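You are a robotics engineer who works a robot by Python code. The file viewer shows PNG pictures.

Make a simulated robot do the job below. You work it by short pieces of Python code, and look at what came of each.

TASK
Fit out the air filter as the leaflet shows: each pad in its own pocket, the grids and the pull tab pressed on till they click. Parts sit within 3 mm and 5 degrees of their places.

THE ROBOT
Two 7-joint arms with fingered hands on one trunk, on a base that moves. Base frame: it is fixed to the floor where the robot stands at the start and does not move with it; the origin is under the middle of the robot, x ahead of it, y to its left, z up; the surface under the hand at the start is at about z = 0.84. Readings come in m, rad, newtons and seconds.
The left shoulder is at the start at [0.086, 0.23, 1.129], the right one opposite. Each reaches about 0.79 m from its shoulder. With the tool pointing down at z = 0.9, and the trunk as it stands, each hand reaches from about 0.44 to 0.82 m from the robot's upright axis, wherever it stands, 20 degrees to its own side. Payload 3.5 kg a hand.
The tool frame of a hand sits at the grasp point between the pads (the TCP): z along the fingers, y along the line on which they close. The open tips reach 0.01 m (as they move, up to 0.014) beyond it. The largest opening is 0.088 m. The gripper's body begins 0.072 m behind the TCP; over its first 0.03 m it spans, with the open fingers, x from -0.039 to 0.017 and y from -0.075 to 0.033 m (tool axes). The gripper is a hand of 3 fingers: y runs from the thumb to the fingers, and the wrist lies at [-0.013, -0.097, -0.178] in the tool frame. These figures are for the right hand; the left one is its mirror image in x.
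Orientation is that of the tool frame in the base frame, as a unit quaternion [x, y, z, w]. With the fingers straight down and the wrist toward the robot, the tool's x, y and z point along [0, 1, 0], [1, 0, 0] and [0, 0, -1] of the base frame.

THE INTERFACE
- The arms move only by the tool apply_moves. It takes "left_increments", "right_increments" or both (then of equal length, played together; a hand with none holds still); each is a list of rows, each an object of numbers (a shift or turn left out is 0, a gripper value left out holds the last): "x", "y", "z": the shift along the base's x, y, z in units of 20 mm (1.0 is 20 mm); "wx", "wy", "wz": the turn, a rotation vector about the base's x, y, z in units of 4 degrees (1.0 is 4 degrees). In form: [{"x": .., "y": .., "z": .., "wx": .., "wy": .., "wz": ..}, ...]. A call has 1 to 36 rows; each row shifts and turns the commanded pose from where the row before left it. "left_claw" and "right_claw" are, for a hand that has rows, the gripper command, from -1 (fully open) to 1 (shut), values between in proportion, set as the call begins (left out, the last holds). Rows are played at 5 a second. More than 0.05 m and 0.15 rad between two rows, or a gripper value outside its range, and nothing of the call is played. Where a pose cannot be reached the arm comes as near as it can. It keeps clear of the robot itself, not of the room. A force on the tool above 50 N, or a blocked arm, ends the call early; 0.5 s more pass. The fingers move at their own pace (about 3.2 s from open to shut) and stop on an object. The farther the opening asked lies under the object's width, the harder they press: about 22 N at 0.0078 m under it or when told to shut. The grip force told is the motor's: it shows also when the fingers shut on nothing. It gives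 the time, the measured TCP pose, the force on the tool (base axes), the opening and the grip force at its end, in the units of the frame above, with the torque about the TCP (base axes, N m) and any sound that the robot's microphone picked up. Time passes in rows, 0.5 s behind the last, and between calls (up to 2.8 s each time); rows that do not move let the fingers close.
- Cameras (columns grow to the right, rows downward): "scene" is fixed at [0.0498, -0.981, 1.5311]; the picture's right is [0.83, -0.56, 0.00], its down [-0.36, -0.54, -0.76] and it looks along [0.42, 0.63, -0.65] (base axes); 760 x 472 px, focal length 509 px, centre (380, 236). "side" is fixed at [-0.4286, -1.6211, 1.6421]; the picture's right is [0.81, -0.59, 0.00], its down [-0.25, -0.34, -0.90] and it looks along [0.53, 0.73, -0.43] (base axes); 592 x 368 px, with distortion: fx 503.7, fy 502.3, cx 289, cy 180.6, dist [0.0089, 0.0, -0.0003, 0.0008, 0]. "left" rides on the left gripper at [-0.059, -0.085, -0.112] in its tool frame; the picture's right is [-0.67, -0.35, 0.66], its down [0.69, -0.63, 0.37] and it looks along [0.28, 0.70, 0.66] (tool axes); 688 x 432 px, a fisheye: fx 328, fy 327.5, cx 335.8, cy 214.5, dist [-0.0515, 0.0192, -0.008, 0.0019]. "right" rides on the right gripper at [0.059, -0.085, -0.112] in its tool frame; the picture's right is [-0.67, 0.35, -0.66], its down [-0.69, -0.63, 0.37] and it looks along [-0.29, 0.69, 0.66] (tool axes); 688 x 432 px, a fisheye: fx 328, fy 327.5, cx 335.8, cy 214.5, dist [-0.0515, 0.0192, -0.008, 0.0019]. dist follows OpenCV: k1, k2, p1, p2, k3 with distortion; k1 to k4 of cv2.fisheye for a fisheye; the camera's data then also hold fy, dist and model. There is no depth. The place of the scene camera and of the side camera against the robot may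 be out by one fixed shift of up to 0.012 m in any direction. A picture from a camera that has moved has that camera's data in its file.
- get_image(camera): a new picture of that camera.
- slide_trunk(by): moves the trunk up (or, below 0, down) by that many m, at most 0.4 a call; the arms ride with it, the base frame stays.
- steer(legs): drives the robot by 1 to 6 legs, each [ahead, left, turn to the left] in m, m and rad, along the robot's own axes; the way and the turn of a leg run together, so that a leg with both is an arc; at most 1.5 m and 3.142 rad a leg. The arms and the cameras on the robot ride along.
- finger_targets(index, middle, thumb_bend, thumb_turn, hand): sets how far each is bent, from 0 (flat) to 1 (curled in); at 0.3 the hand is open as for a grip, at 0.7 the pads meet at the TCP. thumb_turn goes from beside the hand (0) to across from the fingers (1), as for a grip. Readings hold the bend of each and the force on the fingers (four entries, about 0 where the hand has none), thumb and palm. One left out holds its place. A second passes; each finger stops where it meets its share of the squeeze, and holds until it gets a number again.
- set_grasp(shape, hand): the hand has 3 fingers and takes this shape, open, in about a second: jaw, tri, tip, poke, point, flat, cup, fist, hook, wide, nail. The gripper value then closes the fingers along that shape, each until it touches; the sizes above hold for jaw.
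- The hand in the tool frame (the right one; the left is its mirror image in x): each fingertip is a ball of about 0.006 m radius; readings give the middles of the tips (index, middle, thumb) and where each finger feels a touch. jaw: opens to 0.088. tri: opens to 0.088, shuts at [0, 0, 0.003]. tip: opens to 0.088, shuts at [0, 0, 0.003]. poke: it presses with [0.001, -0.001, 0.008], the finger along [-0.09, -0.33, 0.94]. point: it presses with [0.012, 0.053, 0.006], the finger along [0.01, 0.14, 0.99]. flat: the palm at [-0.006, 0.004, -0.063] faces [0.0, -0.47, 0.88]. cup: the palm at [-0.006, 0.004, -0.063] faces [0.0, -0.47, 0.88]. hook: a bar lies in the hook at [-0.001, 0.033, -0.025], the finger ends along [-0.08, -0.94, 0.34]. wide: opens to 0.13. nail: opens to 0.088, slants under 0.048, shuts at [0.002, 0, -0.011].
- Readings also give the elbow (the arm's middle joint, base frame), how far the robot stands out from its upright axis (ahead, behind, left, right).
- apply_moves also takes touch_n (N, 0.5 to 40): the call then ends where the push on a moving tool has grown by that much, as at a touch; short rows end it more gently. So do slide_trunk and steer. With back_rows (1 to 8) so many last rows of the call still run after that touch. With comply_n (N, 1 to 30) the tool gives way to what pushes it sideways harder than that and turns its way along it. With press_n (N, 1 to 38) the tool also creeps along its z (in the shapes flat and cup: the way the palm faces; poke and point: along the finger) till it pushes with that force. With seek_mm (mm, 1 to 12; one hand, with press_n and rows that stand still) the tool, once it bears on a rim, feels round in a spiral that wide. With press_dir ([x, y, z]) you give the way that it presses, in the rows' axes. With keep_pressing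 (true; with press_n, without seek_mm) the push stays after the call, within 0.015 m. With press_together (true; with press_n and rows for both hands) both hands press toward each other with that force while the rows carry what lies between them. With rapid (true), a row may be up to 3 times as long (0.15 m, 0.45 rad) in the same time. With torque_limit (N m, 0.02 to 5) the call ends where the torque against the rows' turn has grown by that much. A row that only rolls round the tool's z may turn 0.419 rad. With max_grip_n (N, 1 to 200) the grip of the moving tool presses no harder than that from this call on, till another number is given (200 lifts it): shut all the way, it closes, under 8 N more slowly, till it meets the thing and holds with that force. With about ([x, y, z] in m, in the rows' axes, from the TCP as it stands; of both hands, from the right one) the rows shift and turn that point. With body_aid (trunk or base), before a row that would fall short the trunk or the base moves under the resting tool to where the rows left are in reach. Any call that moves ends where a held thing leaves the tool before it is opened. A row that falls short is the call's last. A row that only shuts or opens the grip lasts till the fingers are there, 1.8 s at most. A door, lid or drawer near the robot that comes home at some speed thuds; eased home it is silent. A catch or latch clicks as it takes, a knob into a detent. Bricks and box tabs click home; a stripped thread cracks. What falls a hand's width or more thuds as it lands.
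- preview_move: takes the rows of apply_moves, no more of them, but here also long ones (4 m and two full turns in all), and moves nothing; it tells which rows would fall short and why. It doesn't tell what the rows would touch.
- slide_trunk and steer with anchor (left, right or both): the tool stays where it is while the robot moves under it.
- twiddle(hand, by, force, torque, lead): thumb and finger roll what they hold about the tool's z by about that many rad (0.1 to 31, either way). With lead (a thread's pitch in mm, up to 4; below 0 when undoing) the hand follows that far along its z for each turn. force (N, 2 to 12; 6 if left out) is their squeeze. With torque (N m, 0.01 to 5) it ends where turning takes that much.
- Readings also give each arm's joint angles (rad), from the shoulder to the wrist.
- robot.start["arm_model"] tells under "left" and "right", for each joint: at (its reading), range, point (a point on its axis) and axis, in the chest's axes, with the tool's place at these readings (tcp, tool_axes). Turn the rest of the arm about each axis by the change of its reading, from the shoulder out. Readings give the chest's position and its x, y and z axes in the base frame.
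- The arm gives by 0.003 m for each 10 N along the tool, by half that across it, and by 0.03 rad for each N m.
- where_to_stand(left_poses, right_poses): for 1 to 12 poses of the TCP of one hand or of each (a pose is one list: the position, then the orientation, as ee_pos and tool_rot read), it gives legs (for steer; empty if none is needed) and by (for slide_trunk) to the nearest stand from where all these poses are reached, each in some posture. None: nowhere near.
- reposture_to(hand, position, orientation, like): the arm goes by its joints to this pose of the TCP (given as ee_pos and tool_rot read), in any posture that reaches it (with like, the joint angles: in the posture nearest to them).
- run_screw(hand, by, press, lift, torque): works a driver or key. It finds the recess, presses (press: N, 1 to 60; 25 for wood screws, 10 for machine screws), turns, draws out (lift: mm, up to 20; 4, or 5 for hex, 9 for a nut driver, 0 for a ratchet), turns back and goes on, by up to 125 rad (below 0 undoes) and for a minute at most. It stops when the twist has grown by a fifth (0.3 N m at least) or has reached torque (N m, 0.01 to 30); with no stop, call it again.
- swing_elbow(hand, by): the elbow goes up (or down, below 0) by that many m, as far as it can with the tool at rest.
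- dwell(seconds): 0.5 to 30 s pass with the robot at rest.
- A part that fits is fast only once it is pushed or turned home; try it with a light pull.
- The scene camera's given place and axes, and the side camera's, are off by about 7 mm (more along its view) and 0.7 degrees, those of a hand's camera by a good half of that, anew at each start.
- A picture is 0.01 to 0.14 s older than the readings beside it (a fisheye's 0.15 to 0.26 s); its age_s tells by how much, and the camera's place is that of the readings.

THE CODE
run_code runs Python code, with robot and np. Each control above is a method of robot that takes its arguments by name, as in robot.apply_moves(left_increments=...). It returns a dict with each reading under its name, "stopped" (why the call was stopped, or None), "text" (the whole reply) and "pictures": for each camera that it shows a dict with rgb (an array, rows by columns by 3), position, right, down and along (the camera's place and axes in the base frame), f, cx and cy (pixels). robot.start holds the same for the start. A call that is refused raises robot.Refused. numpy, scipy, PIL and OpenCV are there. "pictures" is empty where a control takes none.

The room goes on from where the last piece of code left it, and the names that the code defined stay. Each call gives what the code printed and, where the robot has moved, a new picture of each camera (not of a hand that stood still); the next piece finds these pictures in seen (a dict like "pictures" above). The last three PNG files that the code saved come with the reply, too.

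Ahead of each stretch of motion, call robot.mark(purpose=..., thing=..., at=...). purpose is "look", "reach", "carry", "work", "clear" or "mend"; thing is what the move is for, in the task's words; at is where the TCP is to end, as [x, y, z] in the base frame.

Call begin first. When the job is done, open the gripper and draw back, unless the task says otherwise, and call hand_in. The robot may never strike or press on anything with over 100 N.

Request:
begin()

```text
The code runs in /workdir/runs/start0.
time: 0.0
left_ee_pos: [0.43, -0.0853, 1.1757]
left_tool_rot: [0.707, 0.707, -0.001, 0.0]
left_ft_force: [0.6, 0.4, -0.7]
left_wrist_torque: [-0.02, -0.02, -0.05]
left_grip_width: 0.0875
left_finger_force: 0.0
left_shape: jaw
left_bend: [0.3, 0.3, 0.3, 0.97]
left_finger forces: [0.0, 0.0, 0.0, 0.1, 0.0, 0.0]
left_fingertips: [[-0.0055, 0.0487, 0.002], [0.0093, 0.0499, 0.003], [-0.0003, -0.0498, 0.0009]]
left_joint angles: [2.485, 0.59, -1.396, 1.613, 2.286, -1.902, 2.176]
left_elbow: [0.3091, 0.2153, 1.3374]
right_ee_pos: [0.3096, -0.4517, 1.1476]
right_tool_rot: [0.707, 0.708, 0.0, -0.002]
right_ft_force: [0.2, 0.1, 0.5]
right_wrist_torque: [-0.01, -0.02, 0.0]
right_grip_width: 0.0877
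right_finger_force: 0.1
right_shape: jaw
right_bend: [0.3, 0.3, 0.3, 0.97]
right_finger forces: [0.0, 0.0, 0.0, 0.1, 0.1, 0.0]
right_fingertips: [[0.0047, 0.0495, 0.0024], [-0.0085, 0.0494, 0.0025], [0.0004, -0.0494, 0.0011]]
right_joint angles: [1.548, 2.564, -0.984, 2.128, 2.569, -1.412, 0.499]
right_elbow: [-0.0614, -0.4655, 1.2384]
trunk travel left (down, up): [-0.184, 0.271]
robot x, y, heading: [0.0019, -0.0032, -0.003]
stands out: [0.494, 0.23, 0.295, 0.541]
chest position: [0.0312, -0.0022, 1.1041]
chest axes: [[0.9809, 0.0003, -0.1944], [0.0, 1.0, 0.0017], [0.1944, -0.0017, 0.9809]]
at 0 s; pictures: scene, right, left, side
```

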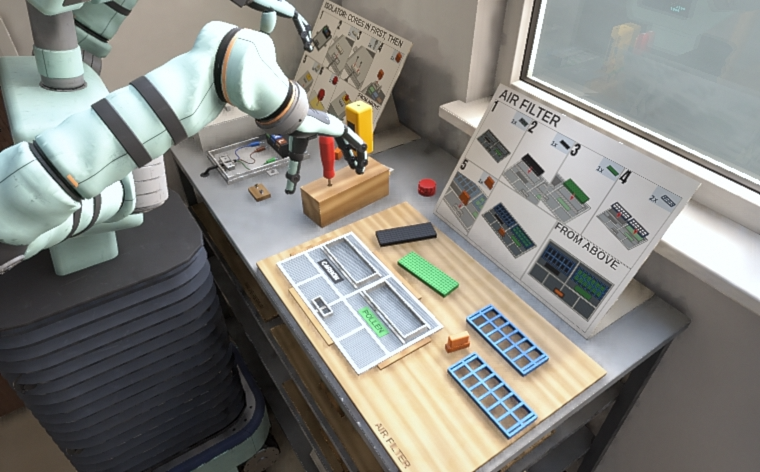

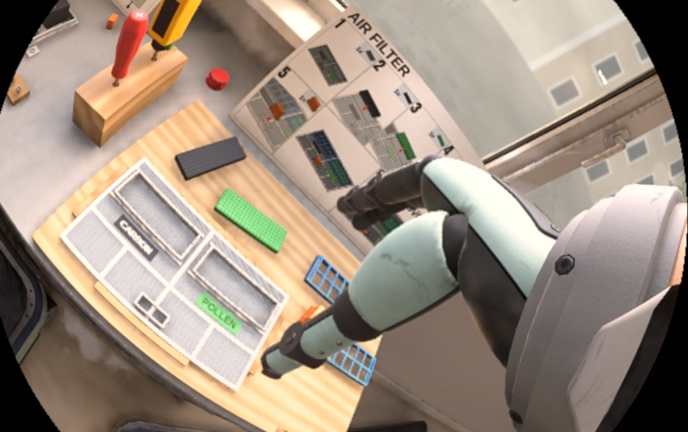

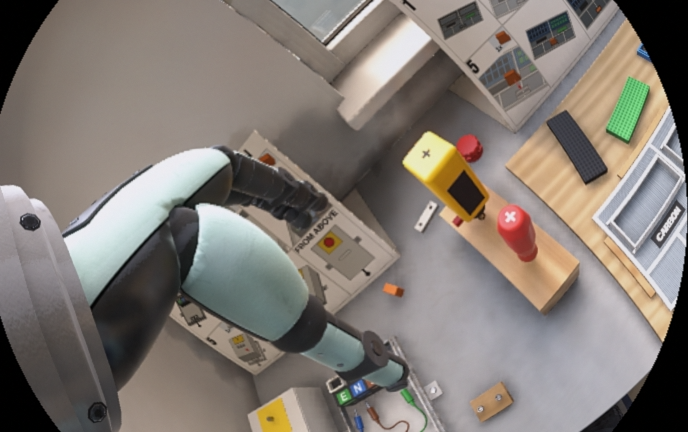

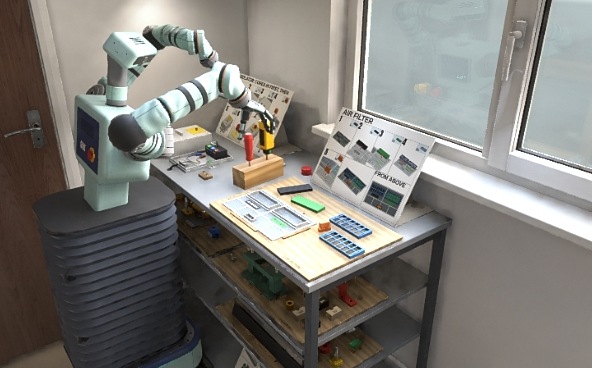

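```python
import numpy as np, cv2
from PIL import Image
S=robot.start
print(S.keys())
for k,p in S['pictures'].items():
    print(k,{a:(b if a!='rgb' else b.shape) for a,b in p.items()})
def crop(p,box,s,name):
    im=Image.fromarray(p['rgb'] if isinstance(p,dict) else p).crop(box)
    im=im.resize((int(im.width*s),int(im.height*s)),Image.LANCZOS); im.save(name)
P=S['pictures']
crop(P['scene'],(425,75,715,345),4,'a.png')
crop(P['scene'],(250,200,570,450),4,'b.png')
crop(P['right'],(220,0,480,250),4,'c.png')
print(S['arm_model'])
```

```text
dict_keys(['stopped', 'text', 'time', 'left_ee_pos', 'left_tool_rot', 'left_ft_force', 'left_wrist_torque', 'left_grip_width', 'left_finger_force', 'left_shape', 'left_bend', 'left_finger forces', 'left_fingertips', 'left_joint angles', 'left_elbow', 'right_ee_pos', 'right_tool_rot', 'right_ft_force', 'right_wrist_torque', 'right_grip_width', 'right_finger_force', 'right_shape', 'right_bend', 'right_finger forces', 'right_fingertips', 'right_joint angles', 'right_elbow', 'trunk travel left (down, up)', 'robot x, y, heading', 'stands out', 'chest position', 'chest axes', 'pictures', 'arm_model'])
scene {'position': array([ 0.0498, -0.981 ,  1.5311]), 'right': array([ 0.8303, -0.5573,  0.    ]), 'down': array([-0.3607, -0.5374, -0.7623]), 'along': array([ 0.4249,  0.633 , -0.6472]), 'f': 508.6, 'cx': 380.0, 'cy': 236.0, 'age_s': 0.049, 'rgb': (472, 760, 3)}
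right {'position': array([ 0.225 , -0.391 ,  1.2611]), 'right': array([ 0.3497, -0.6705,  0.6544]), 'down': array([-0.6296, -0.6854, -0.3658]), 'along': array([ 0.6938, -0.2841, -0.6617]), 'f': 328.0, 'cx': 335.8, 'cy': 214.5, 'fy': 327.5, 'dist': array([-0.0515,  0.0192, -0.008 ,  0.0019]), 'model': 'fisheye', 'age_s': 0.192, 'rgb': (432, 688, 3)}
left {'position': array([ 0.3465, -0.1424,  1.2852]), 'right': array([-0.3479, -0.6702, -0.6557]), 'down': array([-0.6302,  0.685 , -0.3657]), 'along': array([ 0.6942,  0.2859, -0.6607]), 'f': 328.0, 'cx': 335.8, 'cy': 214.5, 'fy': 327.5, 'dist': array([-0.0515,  0.0192, -0.008 ,  0.0019]), 'model': 'fisheye', 'age_s': 0.234, 'rgb': (432, 688, 3)}
side {'position': array([-0.4286, -1.6211,  1.6421]), 'right': array([ 0.8082, -0.5889,  0.    ]), 'down': array([-0.2507, -0.3441, -0.9048]), 'along': array([ 0.5329,  0.7313, -0.4258]), 'f': 503.7, 'cx': 289.0, 'cy': 180.6, 'fy': 502.3, 'dist': array([ 0.0089,  0.    , -0.0003,  0.0008,  0.    ]), 'model': 'radial', 'age_s': 0.028, 'rgb': (368, 592, 3)}
{'left': {'at': [2.48552, 0.59027, -1.39609, 1.61321, 2.2869, -1.90171, 2.17608], 'range': [[-1.15192, 2.96706], [-0.40143, 2.56563], [-2.56563, 2.56563], [0.03491, 2.51327], [-2.86234, 2.86234], [-2.86234, 2.86234], [-3.00197, 3.00197]], 'point': [[0.0375, 0.1749, 0.0005], [0.0496, 0.2318, 0.0346], [0.1022, 0.2364, 0.1078], [0.2261, 0.2181, 0.2799], [0.2438, 0.1269, 0.3036], [0.2455, -0.0675, 0.3042], [0.2866, -0.0676, 0.2676]], 'axis': [[0.0003, -0.9558, -0.2939], [-0.7937, -0.179, 0.5814], [-0.5828, -0.0503, -0.811], [0.8119, 0.0055, -0.5838], [-0.0091, 1.0, -0.0031], [-0.8474, 0.4919, -0.2001], [-0.7464, 0.0018, 0.6655]], 'slides': [False, False, False, False, False, False, False], 'tcp': [0.3753, -0.0806, 0.1488], 'tool_axes':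 [[-0.0003, 1.0, -0.0031], [0.9807, 0.0009, 0.1955], [0.1955, -0.003, -0.9807]]}, 'right': {'at': [1.54863, 2.56441, -0.98402, 2.12808, 2.56912, -1.41267, 0.49934], 'range': [[-1.15192, 2.96706], [-0.40143, 2.56563], [-2.56563, 2.56563], [0.03491, 2.51327], [-2.86234, 2.86234], [-2.86234, 2.86234], [-3.00197, 3.00197]], 'point': [[0.0374, -0.1711, 0.0011], [0.0572, -0.2327, 0.0199], [-0.0006, -0.2986, 0.0416], [-0.1167, -0.4625, 0.1118], [-0.0409, -0.4775, 0.1688], [0.1322, -0.4599, 0.2553], [0.1733, -0.4599, 0.2187]], 'axis': [[-0.001, -0.9548, 0.2971], [-0.0201, -0.2971, -0.9546], [-0.6399, -0.7298, 0.2406], [-0.4086, 0.5883, 0.6978], [0.8908, 0.0905, 0.4453], [0.6497, -0.7599, -0.0221], [0.7462, -0.0009, -0.6657]], 'slides': [False, False, False, False, False, False, False], 'tcp': [0.262, -0.4474, 0.0998], 'tool_axes': [[-0.0005, 1.0, -0.0019], [0.9807, 0.0009, 0.1953], [0.1953, -0.0018, -0.9807]]}}
at 0 s; pictures: a.png, b.png, c.png
```

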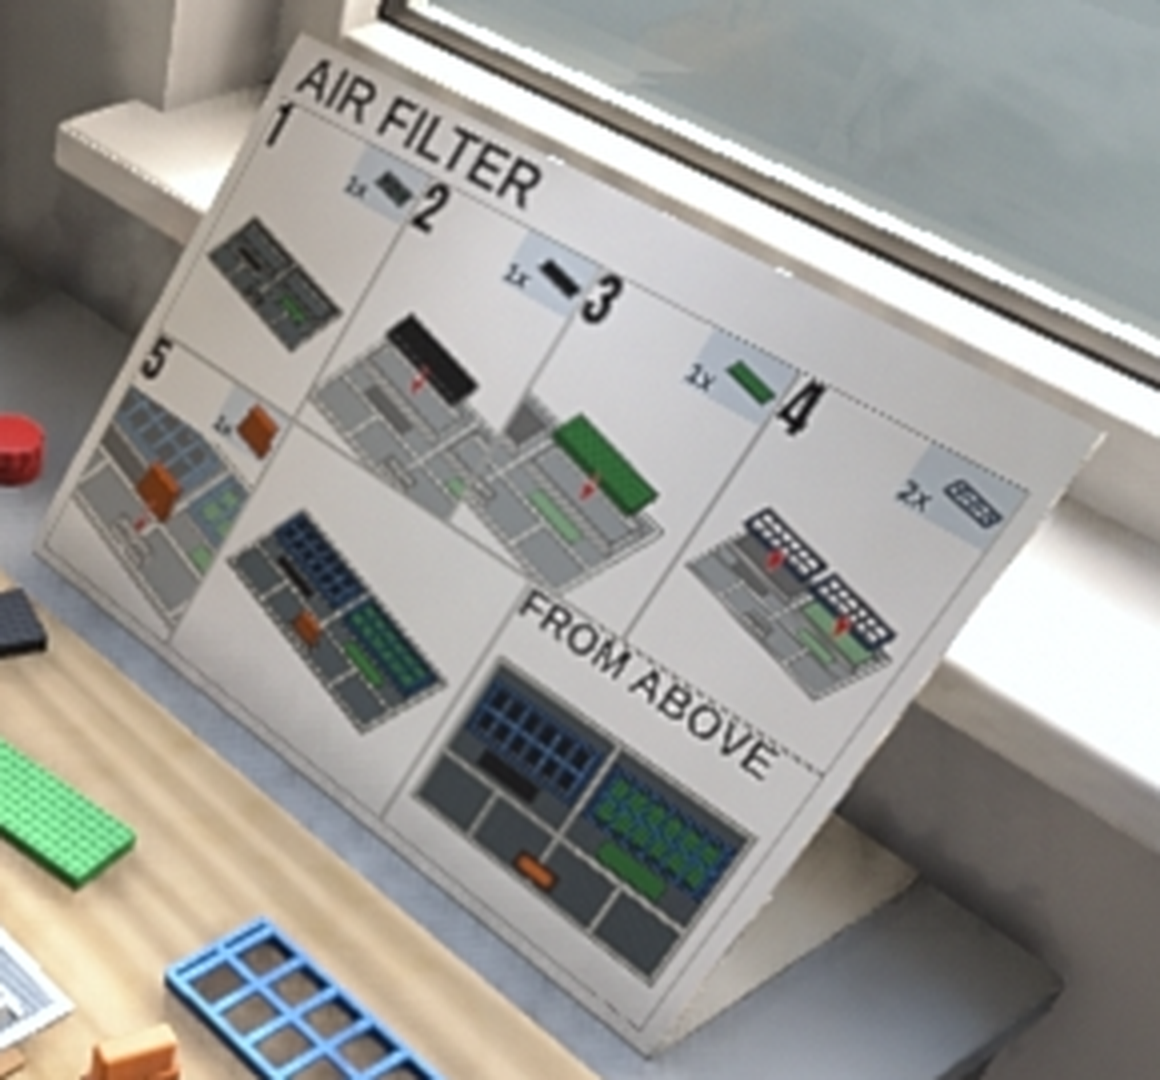

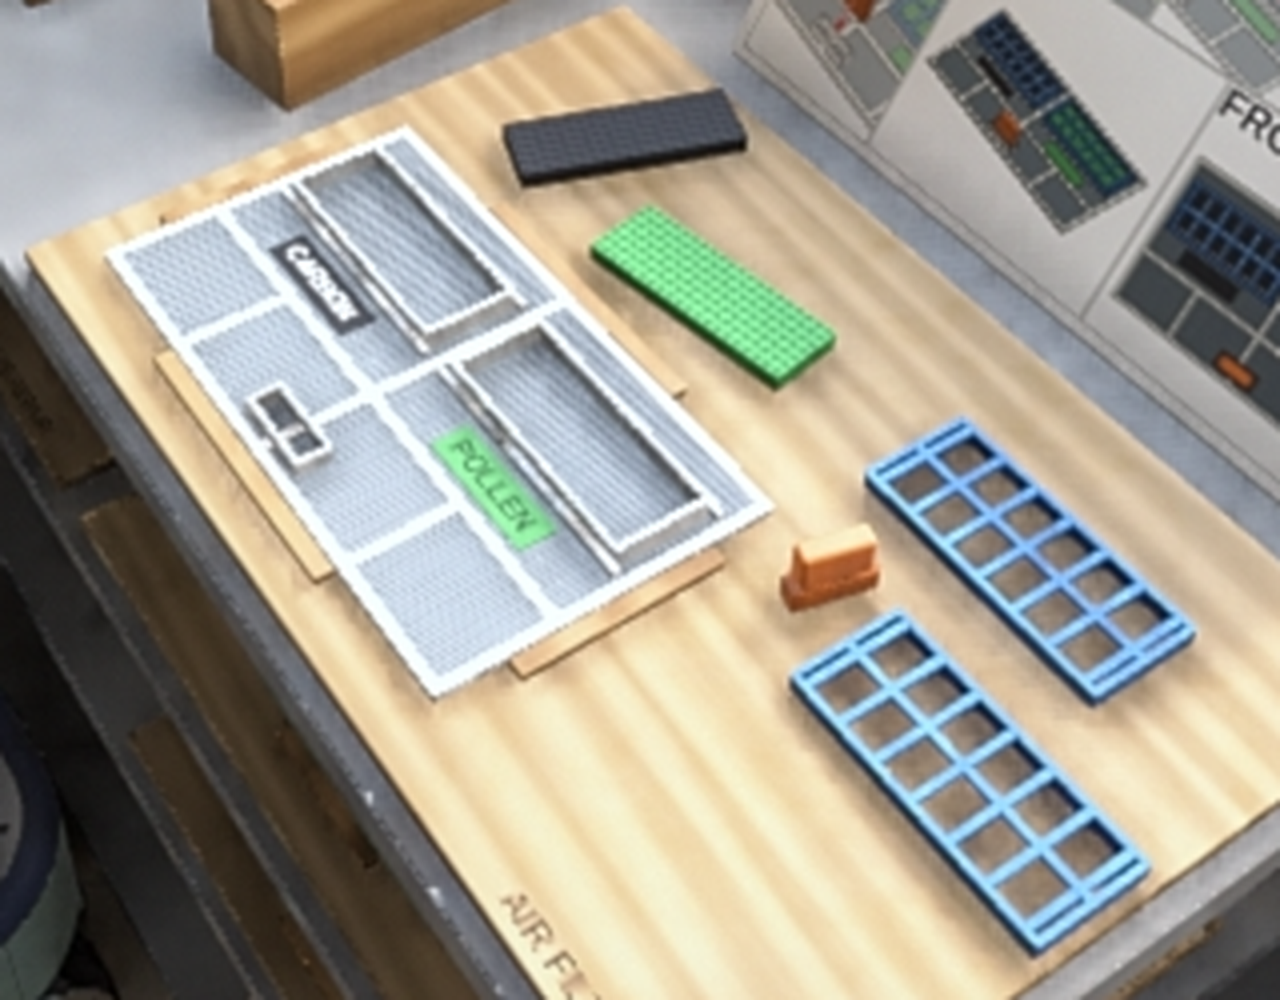

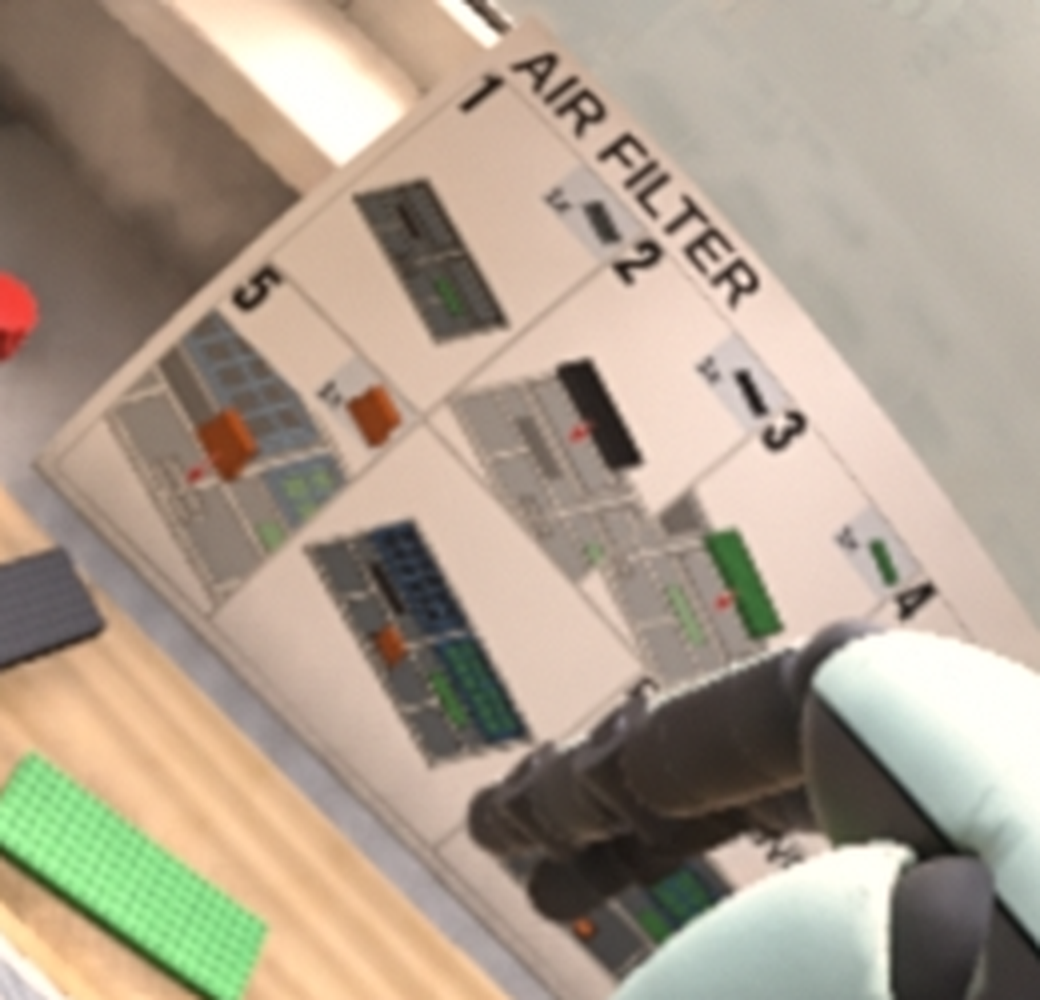

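```python
from scipy.spatial.transform import Rotation as Rot
from scipy.optimize import least_squares
def camR(p): 
    M=np.array([p['right'],p['down'],p['along']],float)
    u,s,vt=np.linalg.svd(M); return u@vt
def proj(p,X):
    X=np.asarray(X,float); sh=X.shape[:-1]
    c=(X.reshape(-1,3)-p['position'])@camR(p).T
    fx=p['f']; fy=p.get('fy',fx)
    if p.get('model')=='fisheye':
        r=np.hypot(c[:,0],c[:,1]); th=np.arctan2(r,c[:,2]); k=p['dist']
        td=th*(1+k[0]*th**2+k[1]*th**4+k[2]*th**6+k[3]*th**8)
        x=c[:,0]/np.maximum(r,1e-12)*td; y=c[:,1]/np.maximum(r,1e-12)*td
    else:
        x=c[:,0]/c[:,2]; y=c[:,1]/c[:,2]
        if p.get('model')=='radial':
            k1,k2,p1,p2,k3=p['dist']; r2=x*x+y*y; g=1+k1*r2+k2*r2**2+k3*r2**3
            x,y=x*g+2*p1*x*y+p2*(r2+2*x*x), y*g+p1*(r2+2*y*y)+2*p2*x*y
    return np.stack([fx*x+p['cx'],fy*y+p['cy']],-1).reshape(sh+(2,))
def ray(p,uv):
    fx=p['f']; fy=p.get('fy',fx)
    x=(uv[0]-p['cx'])/fx; y=(uv[1]-p['cy'])/fy
    if p.get('model')=='fisheye':
        td=np.hypot(x,y); k=p['dist']; th=td
        for i in range(30): th=td/(1+k[0]*th**2+k[1]*th**4+k[2]*th**6+k[3]*th**8)
        d=np.array([x/td*np.sin(th),y/td*np.sin(th),np.cos(th)])
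    else:
        if p.get('model')=='radial':
            K=np.array([[fx,0,p['cx']],[0,fy,p['cy']],[0,0,1.]])
            x,y=cv2.undistortPoints(np.array([[uv]],float),K,np.array(p['dist']))[0,0]
        d=np.array([x,y,1.]); d/=np.linalg.norm(d)
    return camR(p).T@d
def onz(p,uv,z):
    d=ray(p,uv); return p['position']+d*(z-p['position'][2])/d[2]
def tri(obs):
    A=np.zeros((3,3)); b=np.zeros(3)
    for p,uv in obs:
        d=ray(p,uv); M=np.eye(3)-np.outer(d,d); A+=M; b+=M@p['position']
    X=np.linalg.solve(A,b)
    return X,[np.round(proj(p,X)-uv,1) for p,uv in obs]
def ortho(p,x0,x1,y0,y1,z,res=0.0005,name=None,grid=0.02):
    # up = +x, right = -y
    xs=np.arange(x1,x0,-res); ys=np.arange(y1,y0,-res)
    X,Y=np.meshgrid(xs,ys,indexing='ij')
    uv=proj(p,np.stack([X,Y,np.full_like(X,z)],-1)).astype(np.float32)
    im=cv2.remap(p['rgb'],uv[...,0],uv[...,1],cv2.INTER_CUBIC)
    if grid:
        im=im.copy()
        for x in np.arange(np.ceil(x0/grid)*grid,x1,grid):
            r=int(round((x1-x)/res)); cv2.line(im,(0,r),(8,r),(255,0,0),1); cv2.putText(im,'%.3f'%x,(10,r+4),0,0.4,(255,0,0),1)
            for y in np.arange(np.ceil(y0/grid)*grid,y1,grid):
                c=int(round((y1-y)/res)); cv2.circle(im,(c,r),1,(255,0,0),-1)
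        for i,y in enumerate(np.arange(np.ceil(y0/grid)*grid,y1,grid)):
            c=int(round((y1-y)/res)); cv2.line(im,(c,0),(c,8),(255,0,0),1); cv2.putText(im,'%.3f'%y,(c-22,20+12*(i%2)),0,0.4,(255,0,0),1)
    if name: Image.fromarray(im).save(name)
    return im
def zoom(p,box,s,name,pts=None,step=10):
    rgb=p['rgb'] if isinstance(p,dict) else p
    x0,y0,x1,y1=box
    # output pixel (c,r) <-> source (x0+c/s, y0+r/s)
    M=np.array([[1/s,0,x0],[0,1/s,y0]])
    im=cv2.warpAffine(rgb,M,(int((x1-x0)*s),int((y1-y0)*s)),flags=cv2.INTER_CUBIC|cv2.WARP_INVERSE_MAP)
    for x in range(int(np.ceil(x0/step)*step),x1,step):
        c=int((x-x0)*s); cv2.line(im,(c,0),(c,6),(255,0,0),1); cv2.putText(im,str(x),(c-12,18),0,0.4,(255,0,0),1)
    for y in range(int(np.ceil(y0/step)*step),y1,step):
        r=int((y-y0)*s); cv2.line(im,(0,r),(6,r),(255,0,0),1); cv2.putText(im,str(y),(8,r+4),0,0.4,(255,0,0),1)
    if pts is not None:
        for q in np.asarray(pts).reshape(-1,2):
            cv2.circle(im,(int(round((q[0]-x0)*s)),int(round((q[1]-y0)*s))),2,(255,0,255),-1)
    if name: Image.fromarray(im).save(name)
    return im
P0=P
ortho(P['scene'],0.25,0.70,-0.75,-0.15,0.85,0.0005,'a.png',0.05)
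ortho(P['right'],0.25,0.70,-0.75,-0.15,0.85,0.0005,'b.png',0.05)
zoom(P['right'],(40,120,390,400),3.6,'c.png')
```

```text
at 0 s; pictures: a.png, b.png, c.png
```

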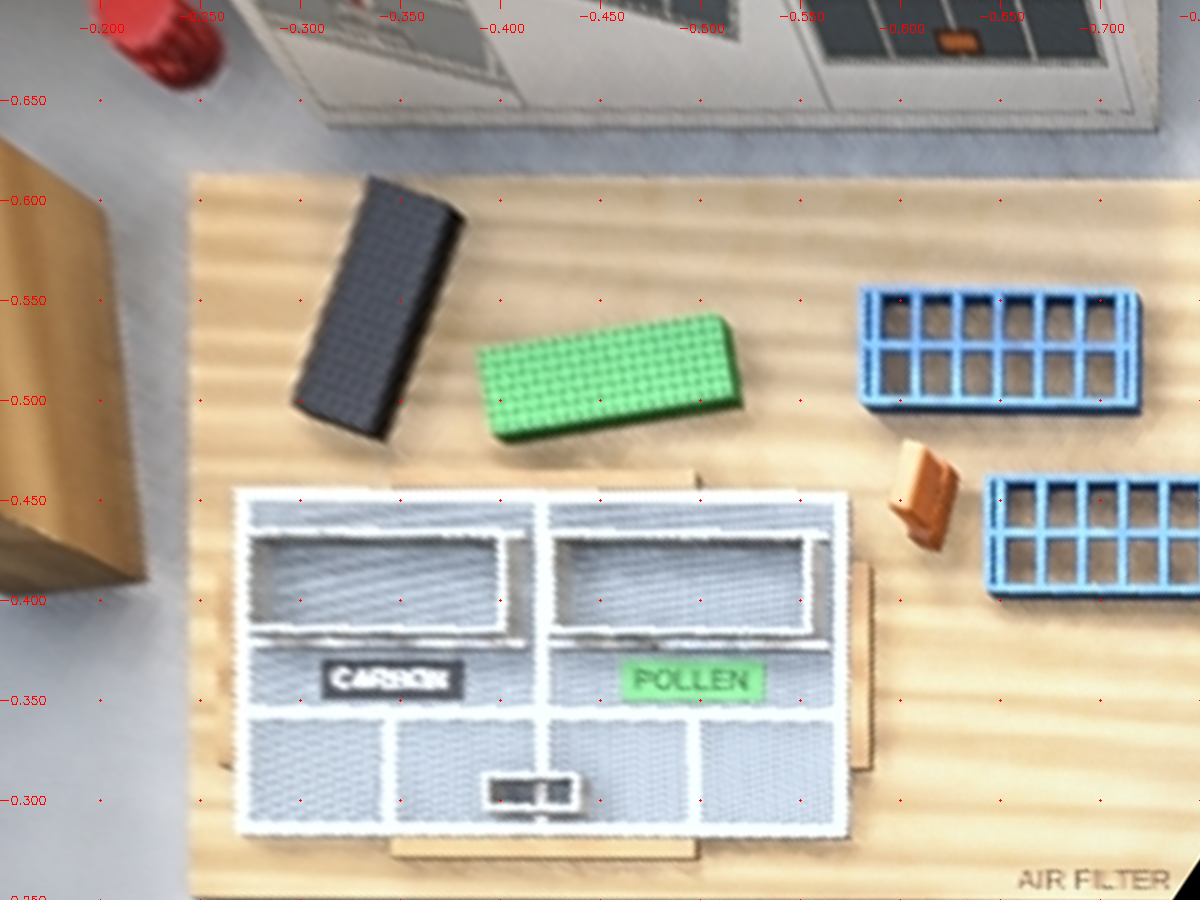

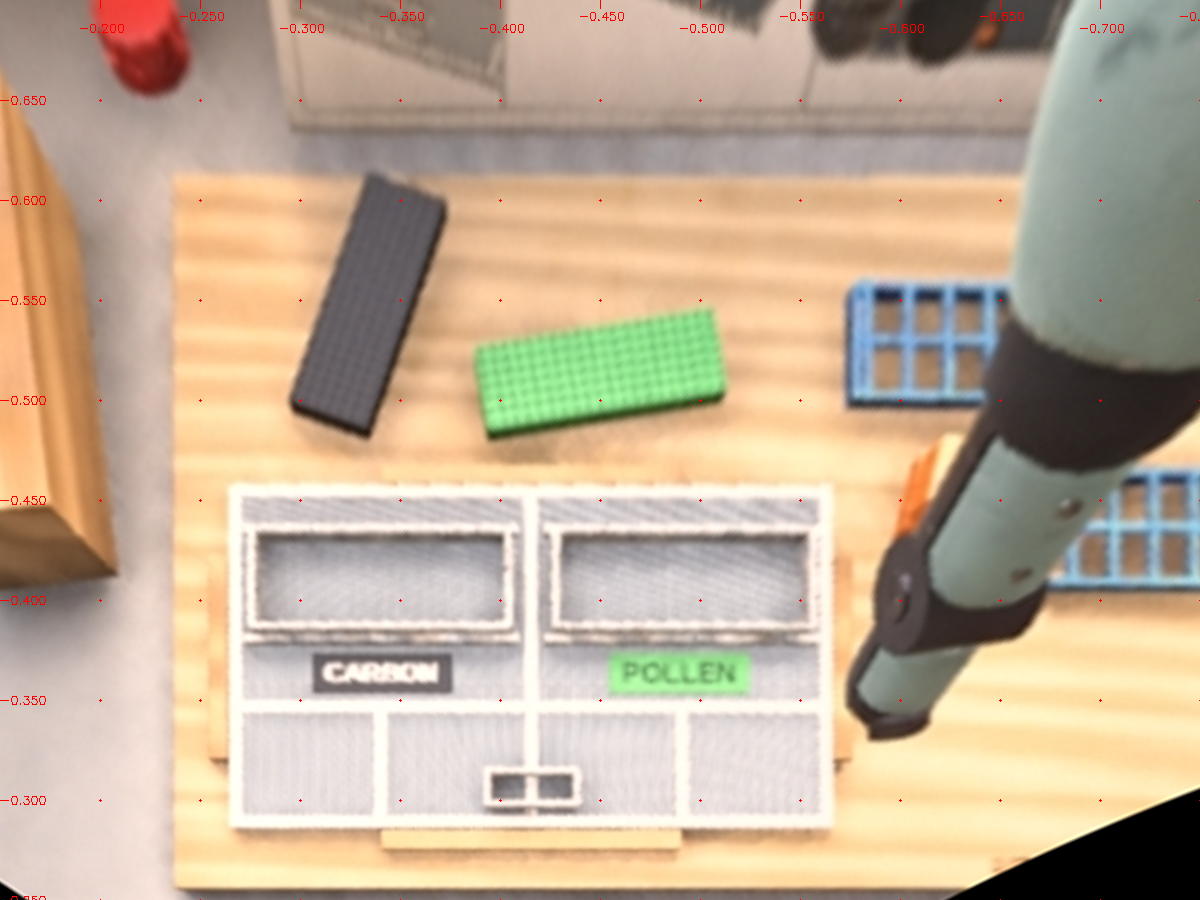

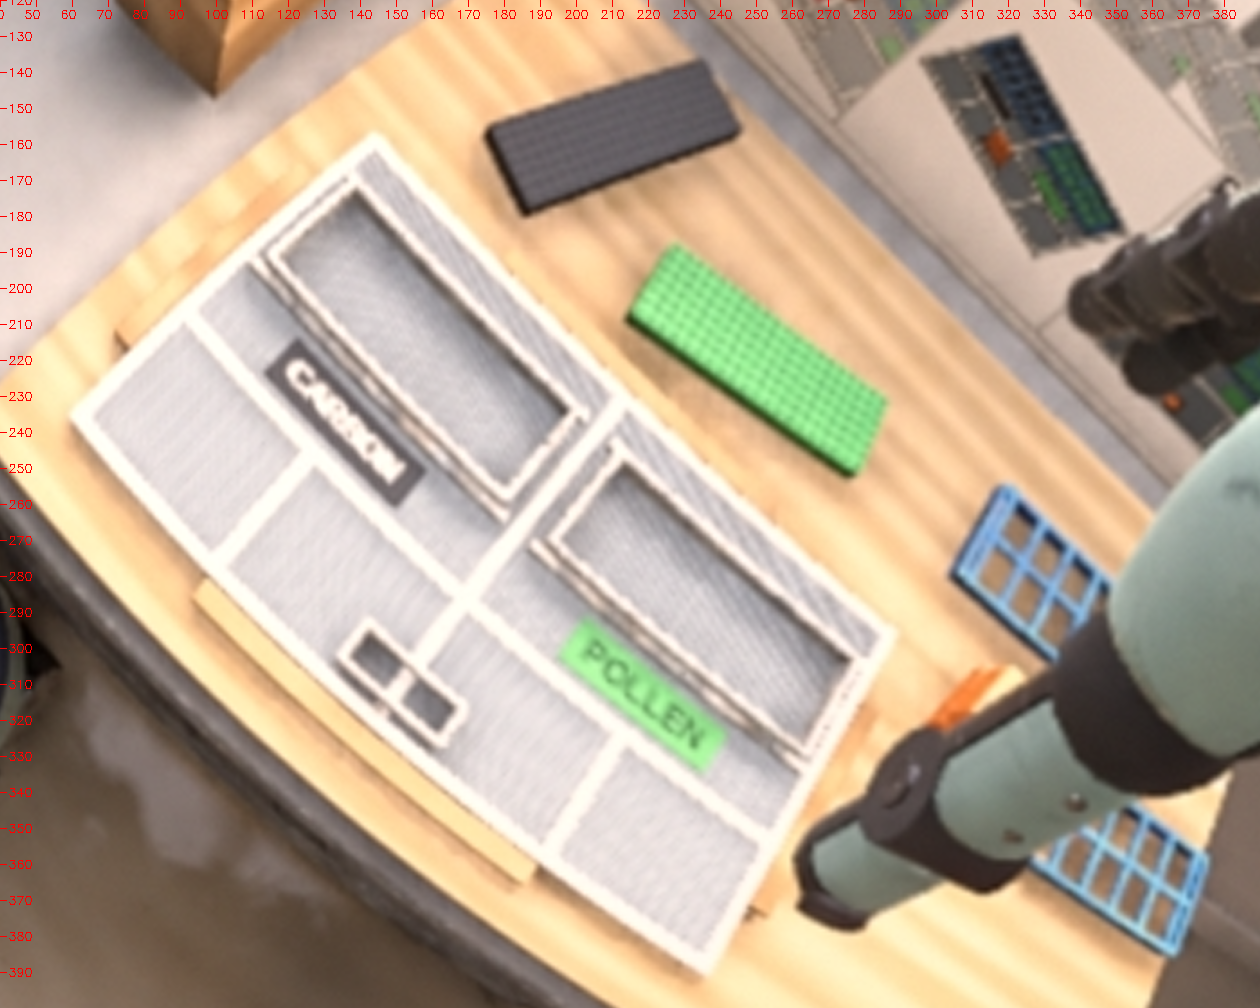

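```python
def snap(cam,n=4):
    acc=[];
    for i in range(n):
        r=robot.get_image(camera=cam); p=r['pictures'][cam]; acc.append(p['rgb'].astype(float))
    p=dict(p); p['rgb']=np.clip(np.mean(acc,0)+0.5,0,255).astype(np.uint8); p['sd']=np.std(acc,0).mean(); p['r']={k:v for k,v in r.items() if k!='pictures'}
    return p
A0={c:snap(c,6) for c in ['scene','right','left','side']}
for c in A0: print(c,A0[c]['sd'],A0[c]['position'])
print(A0['right']['r'])
zoom(A0['scene'],(340,265,490,375),8,'a.png')
zoom(A0['scene'],(435,295,560,445),8,'b.png')
zoom(A0['scene'],(270,222,400,330),9,'c.png')
```

```text
scene 0.6530851363550637 [ 0.0498 -0.981   1.5311]
right 5.267520225411905 [ 0.225  -0.391   1.2611]
left 6.594676654203506 [ 0.3465 -0.1424  1.2852]
side 0.6766178236879263 [-0.4286 -1.6211  1.6421]
{'stopped': None, 'text': 'taken', 'taken': ''}
at 0 s; pictures: a.png, b.png, c.png
```

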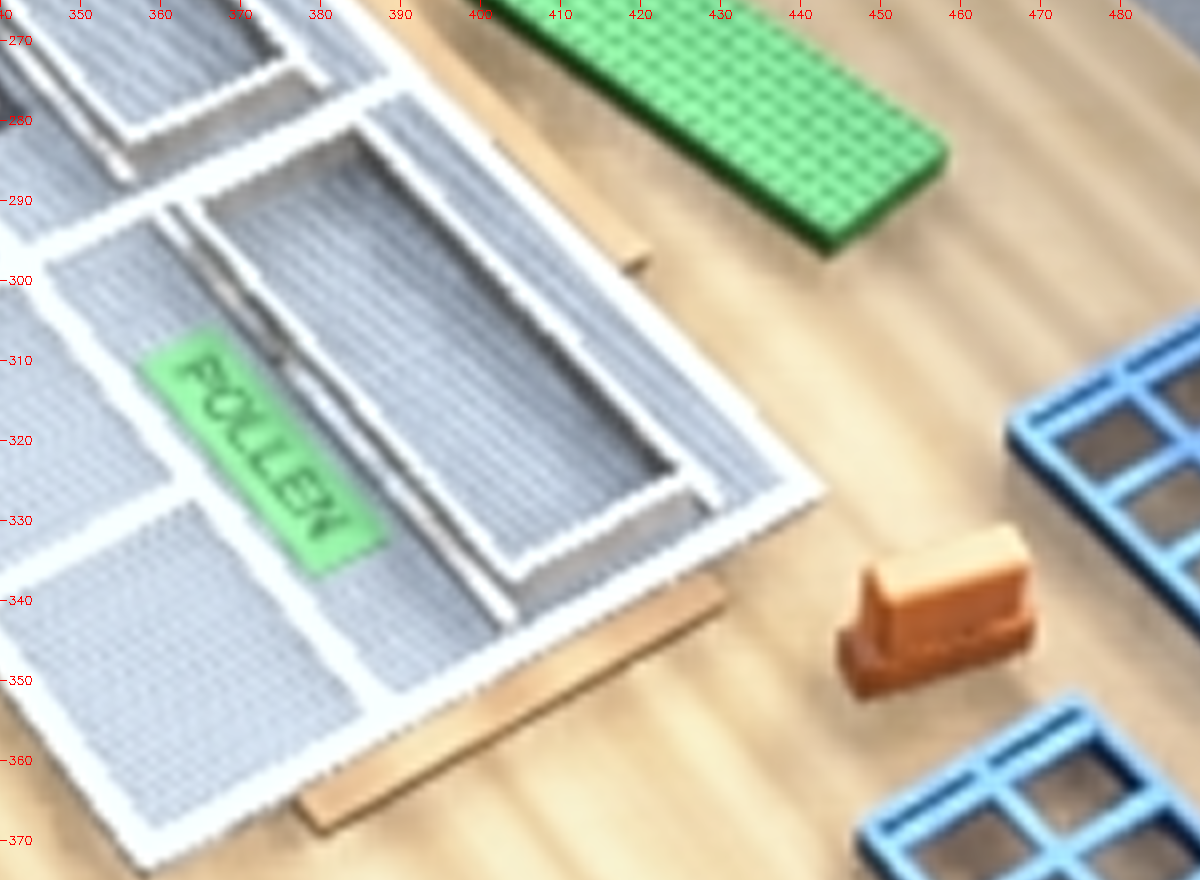

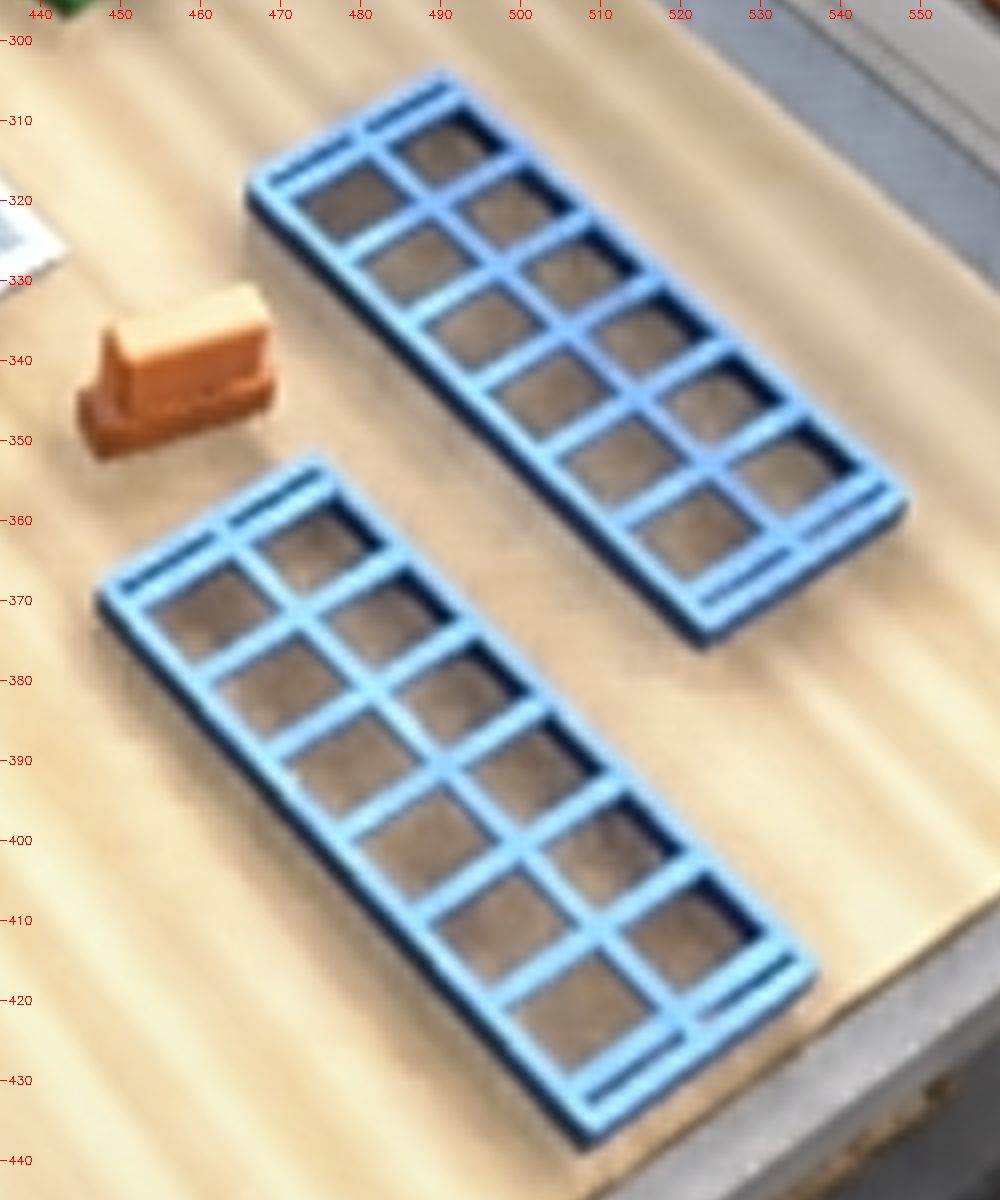

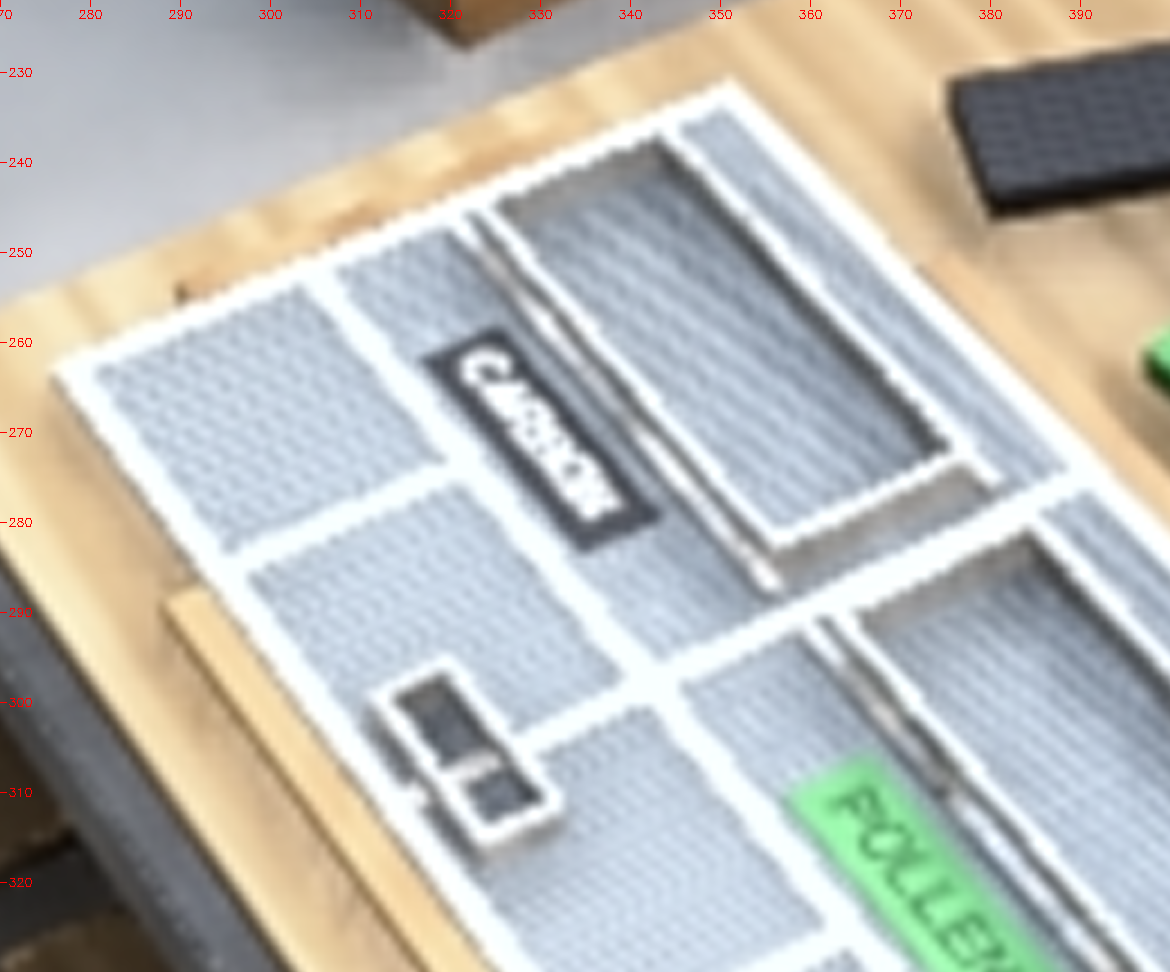

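```python
A0['right']=snap('right',16); A0['left']=snap('left',16)
zoom(A0['right'],(50,125,300,300),5,'a.png')
zoom(A0['right'],(120,230,385,400),4.8,'b.png')
zoom(A0['left'],(495,30,688,330),4,'c.png')
```

```text
at 0 s; pictures: a.png, b.png, c.png
```

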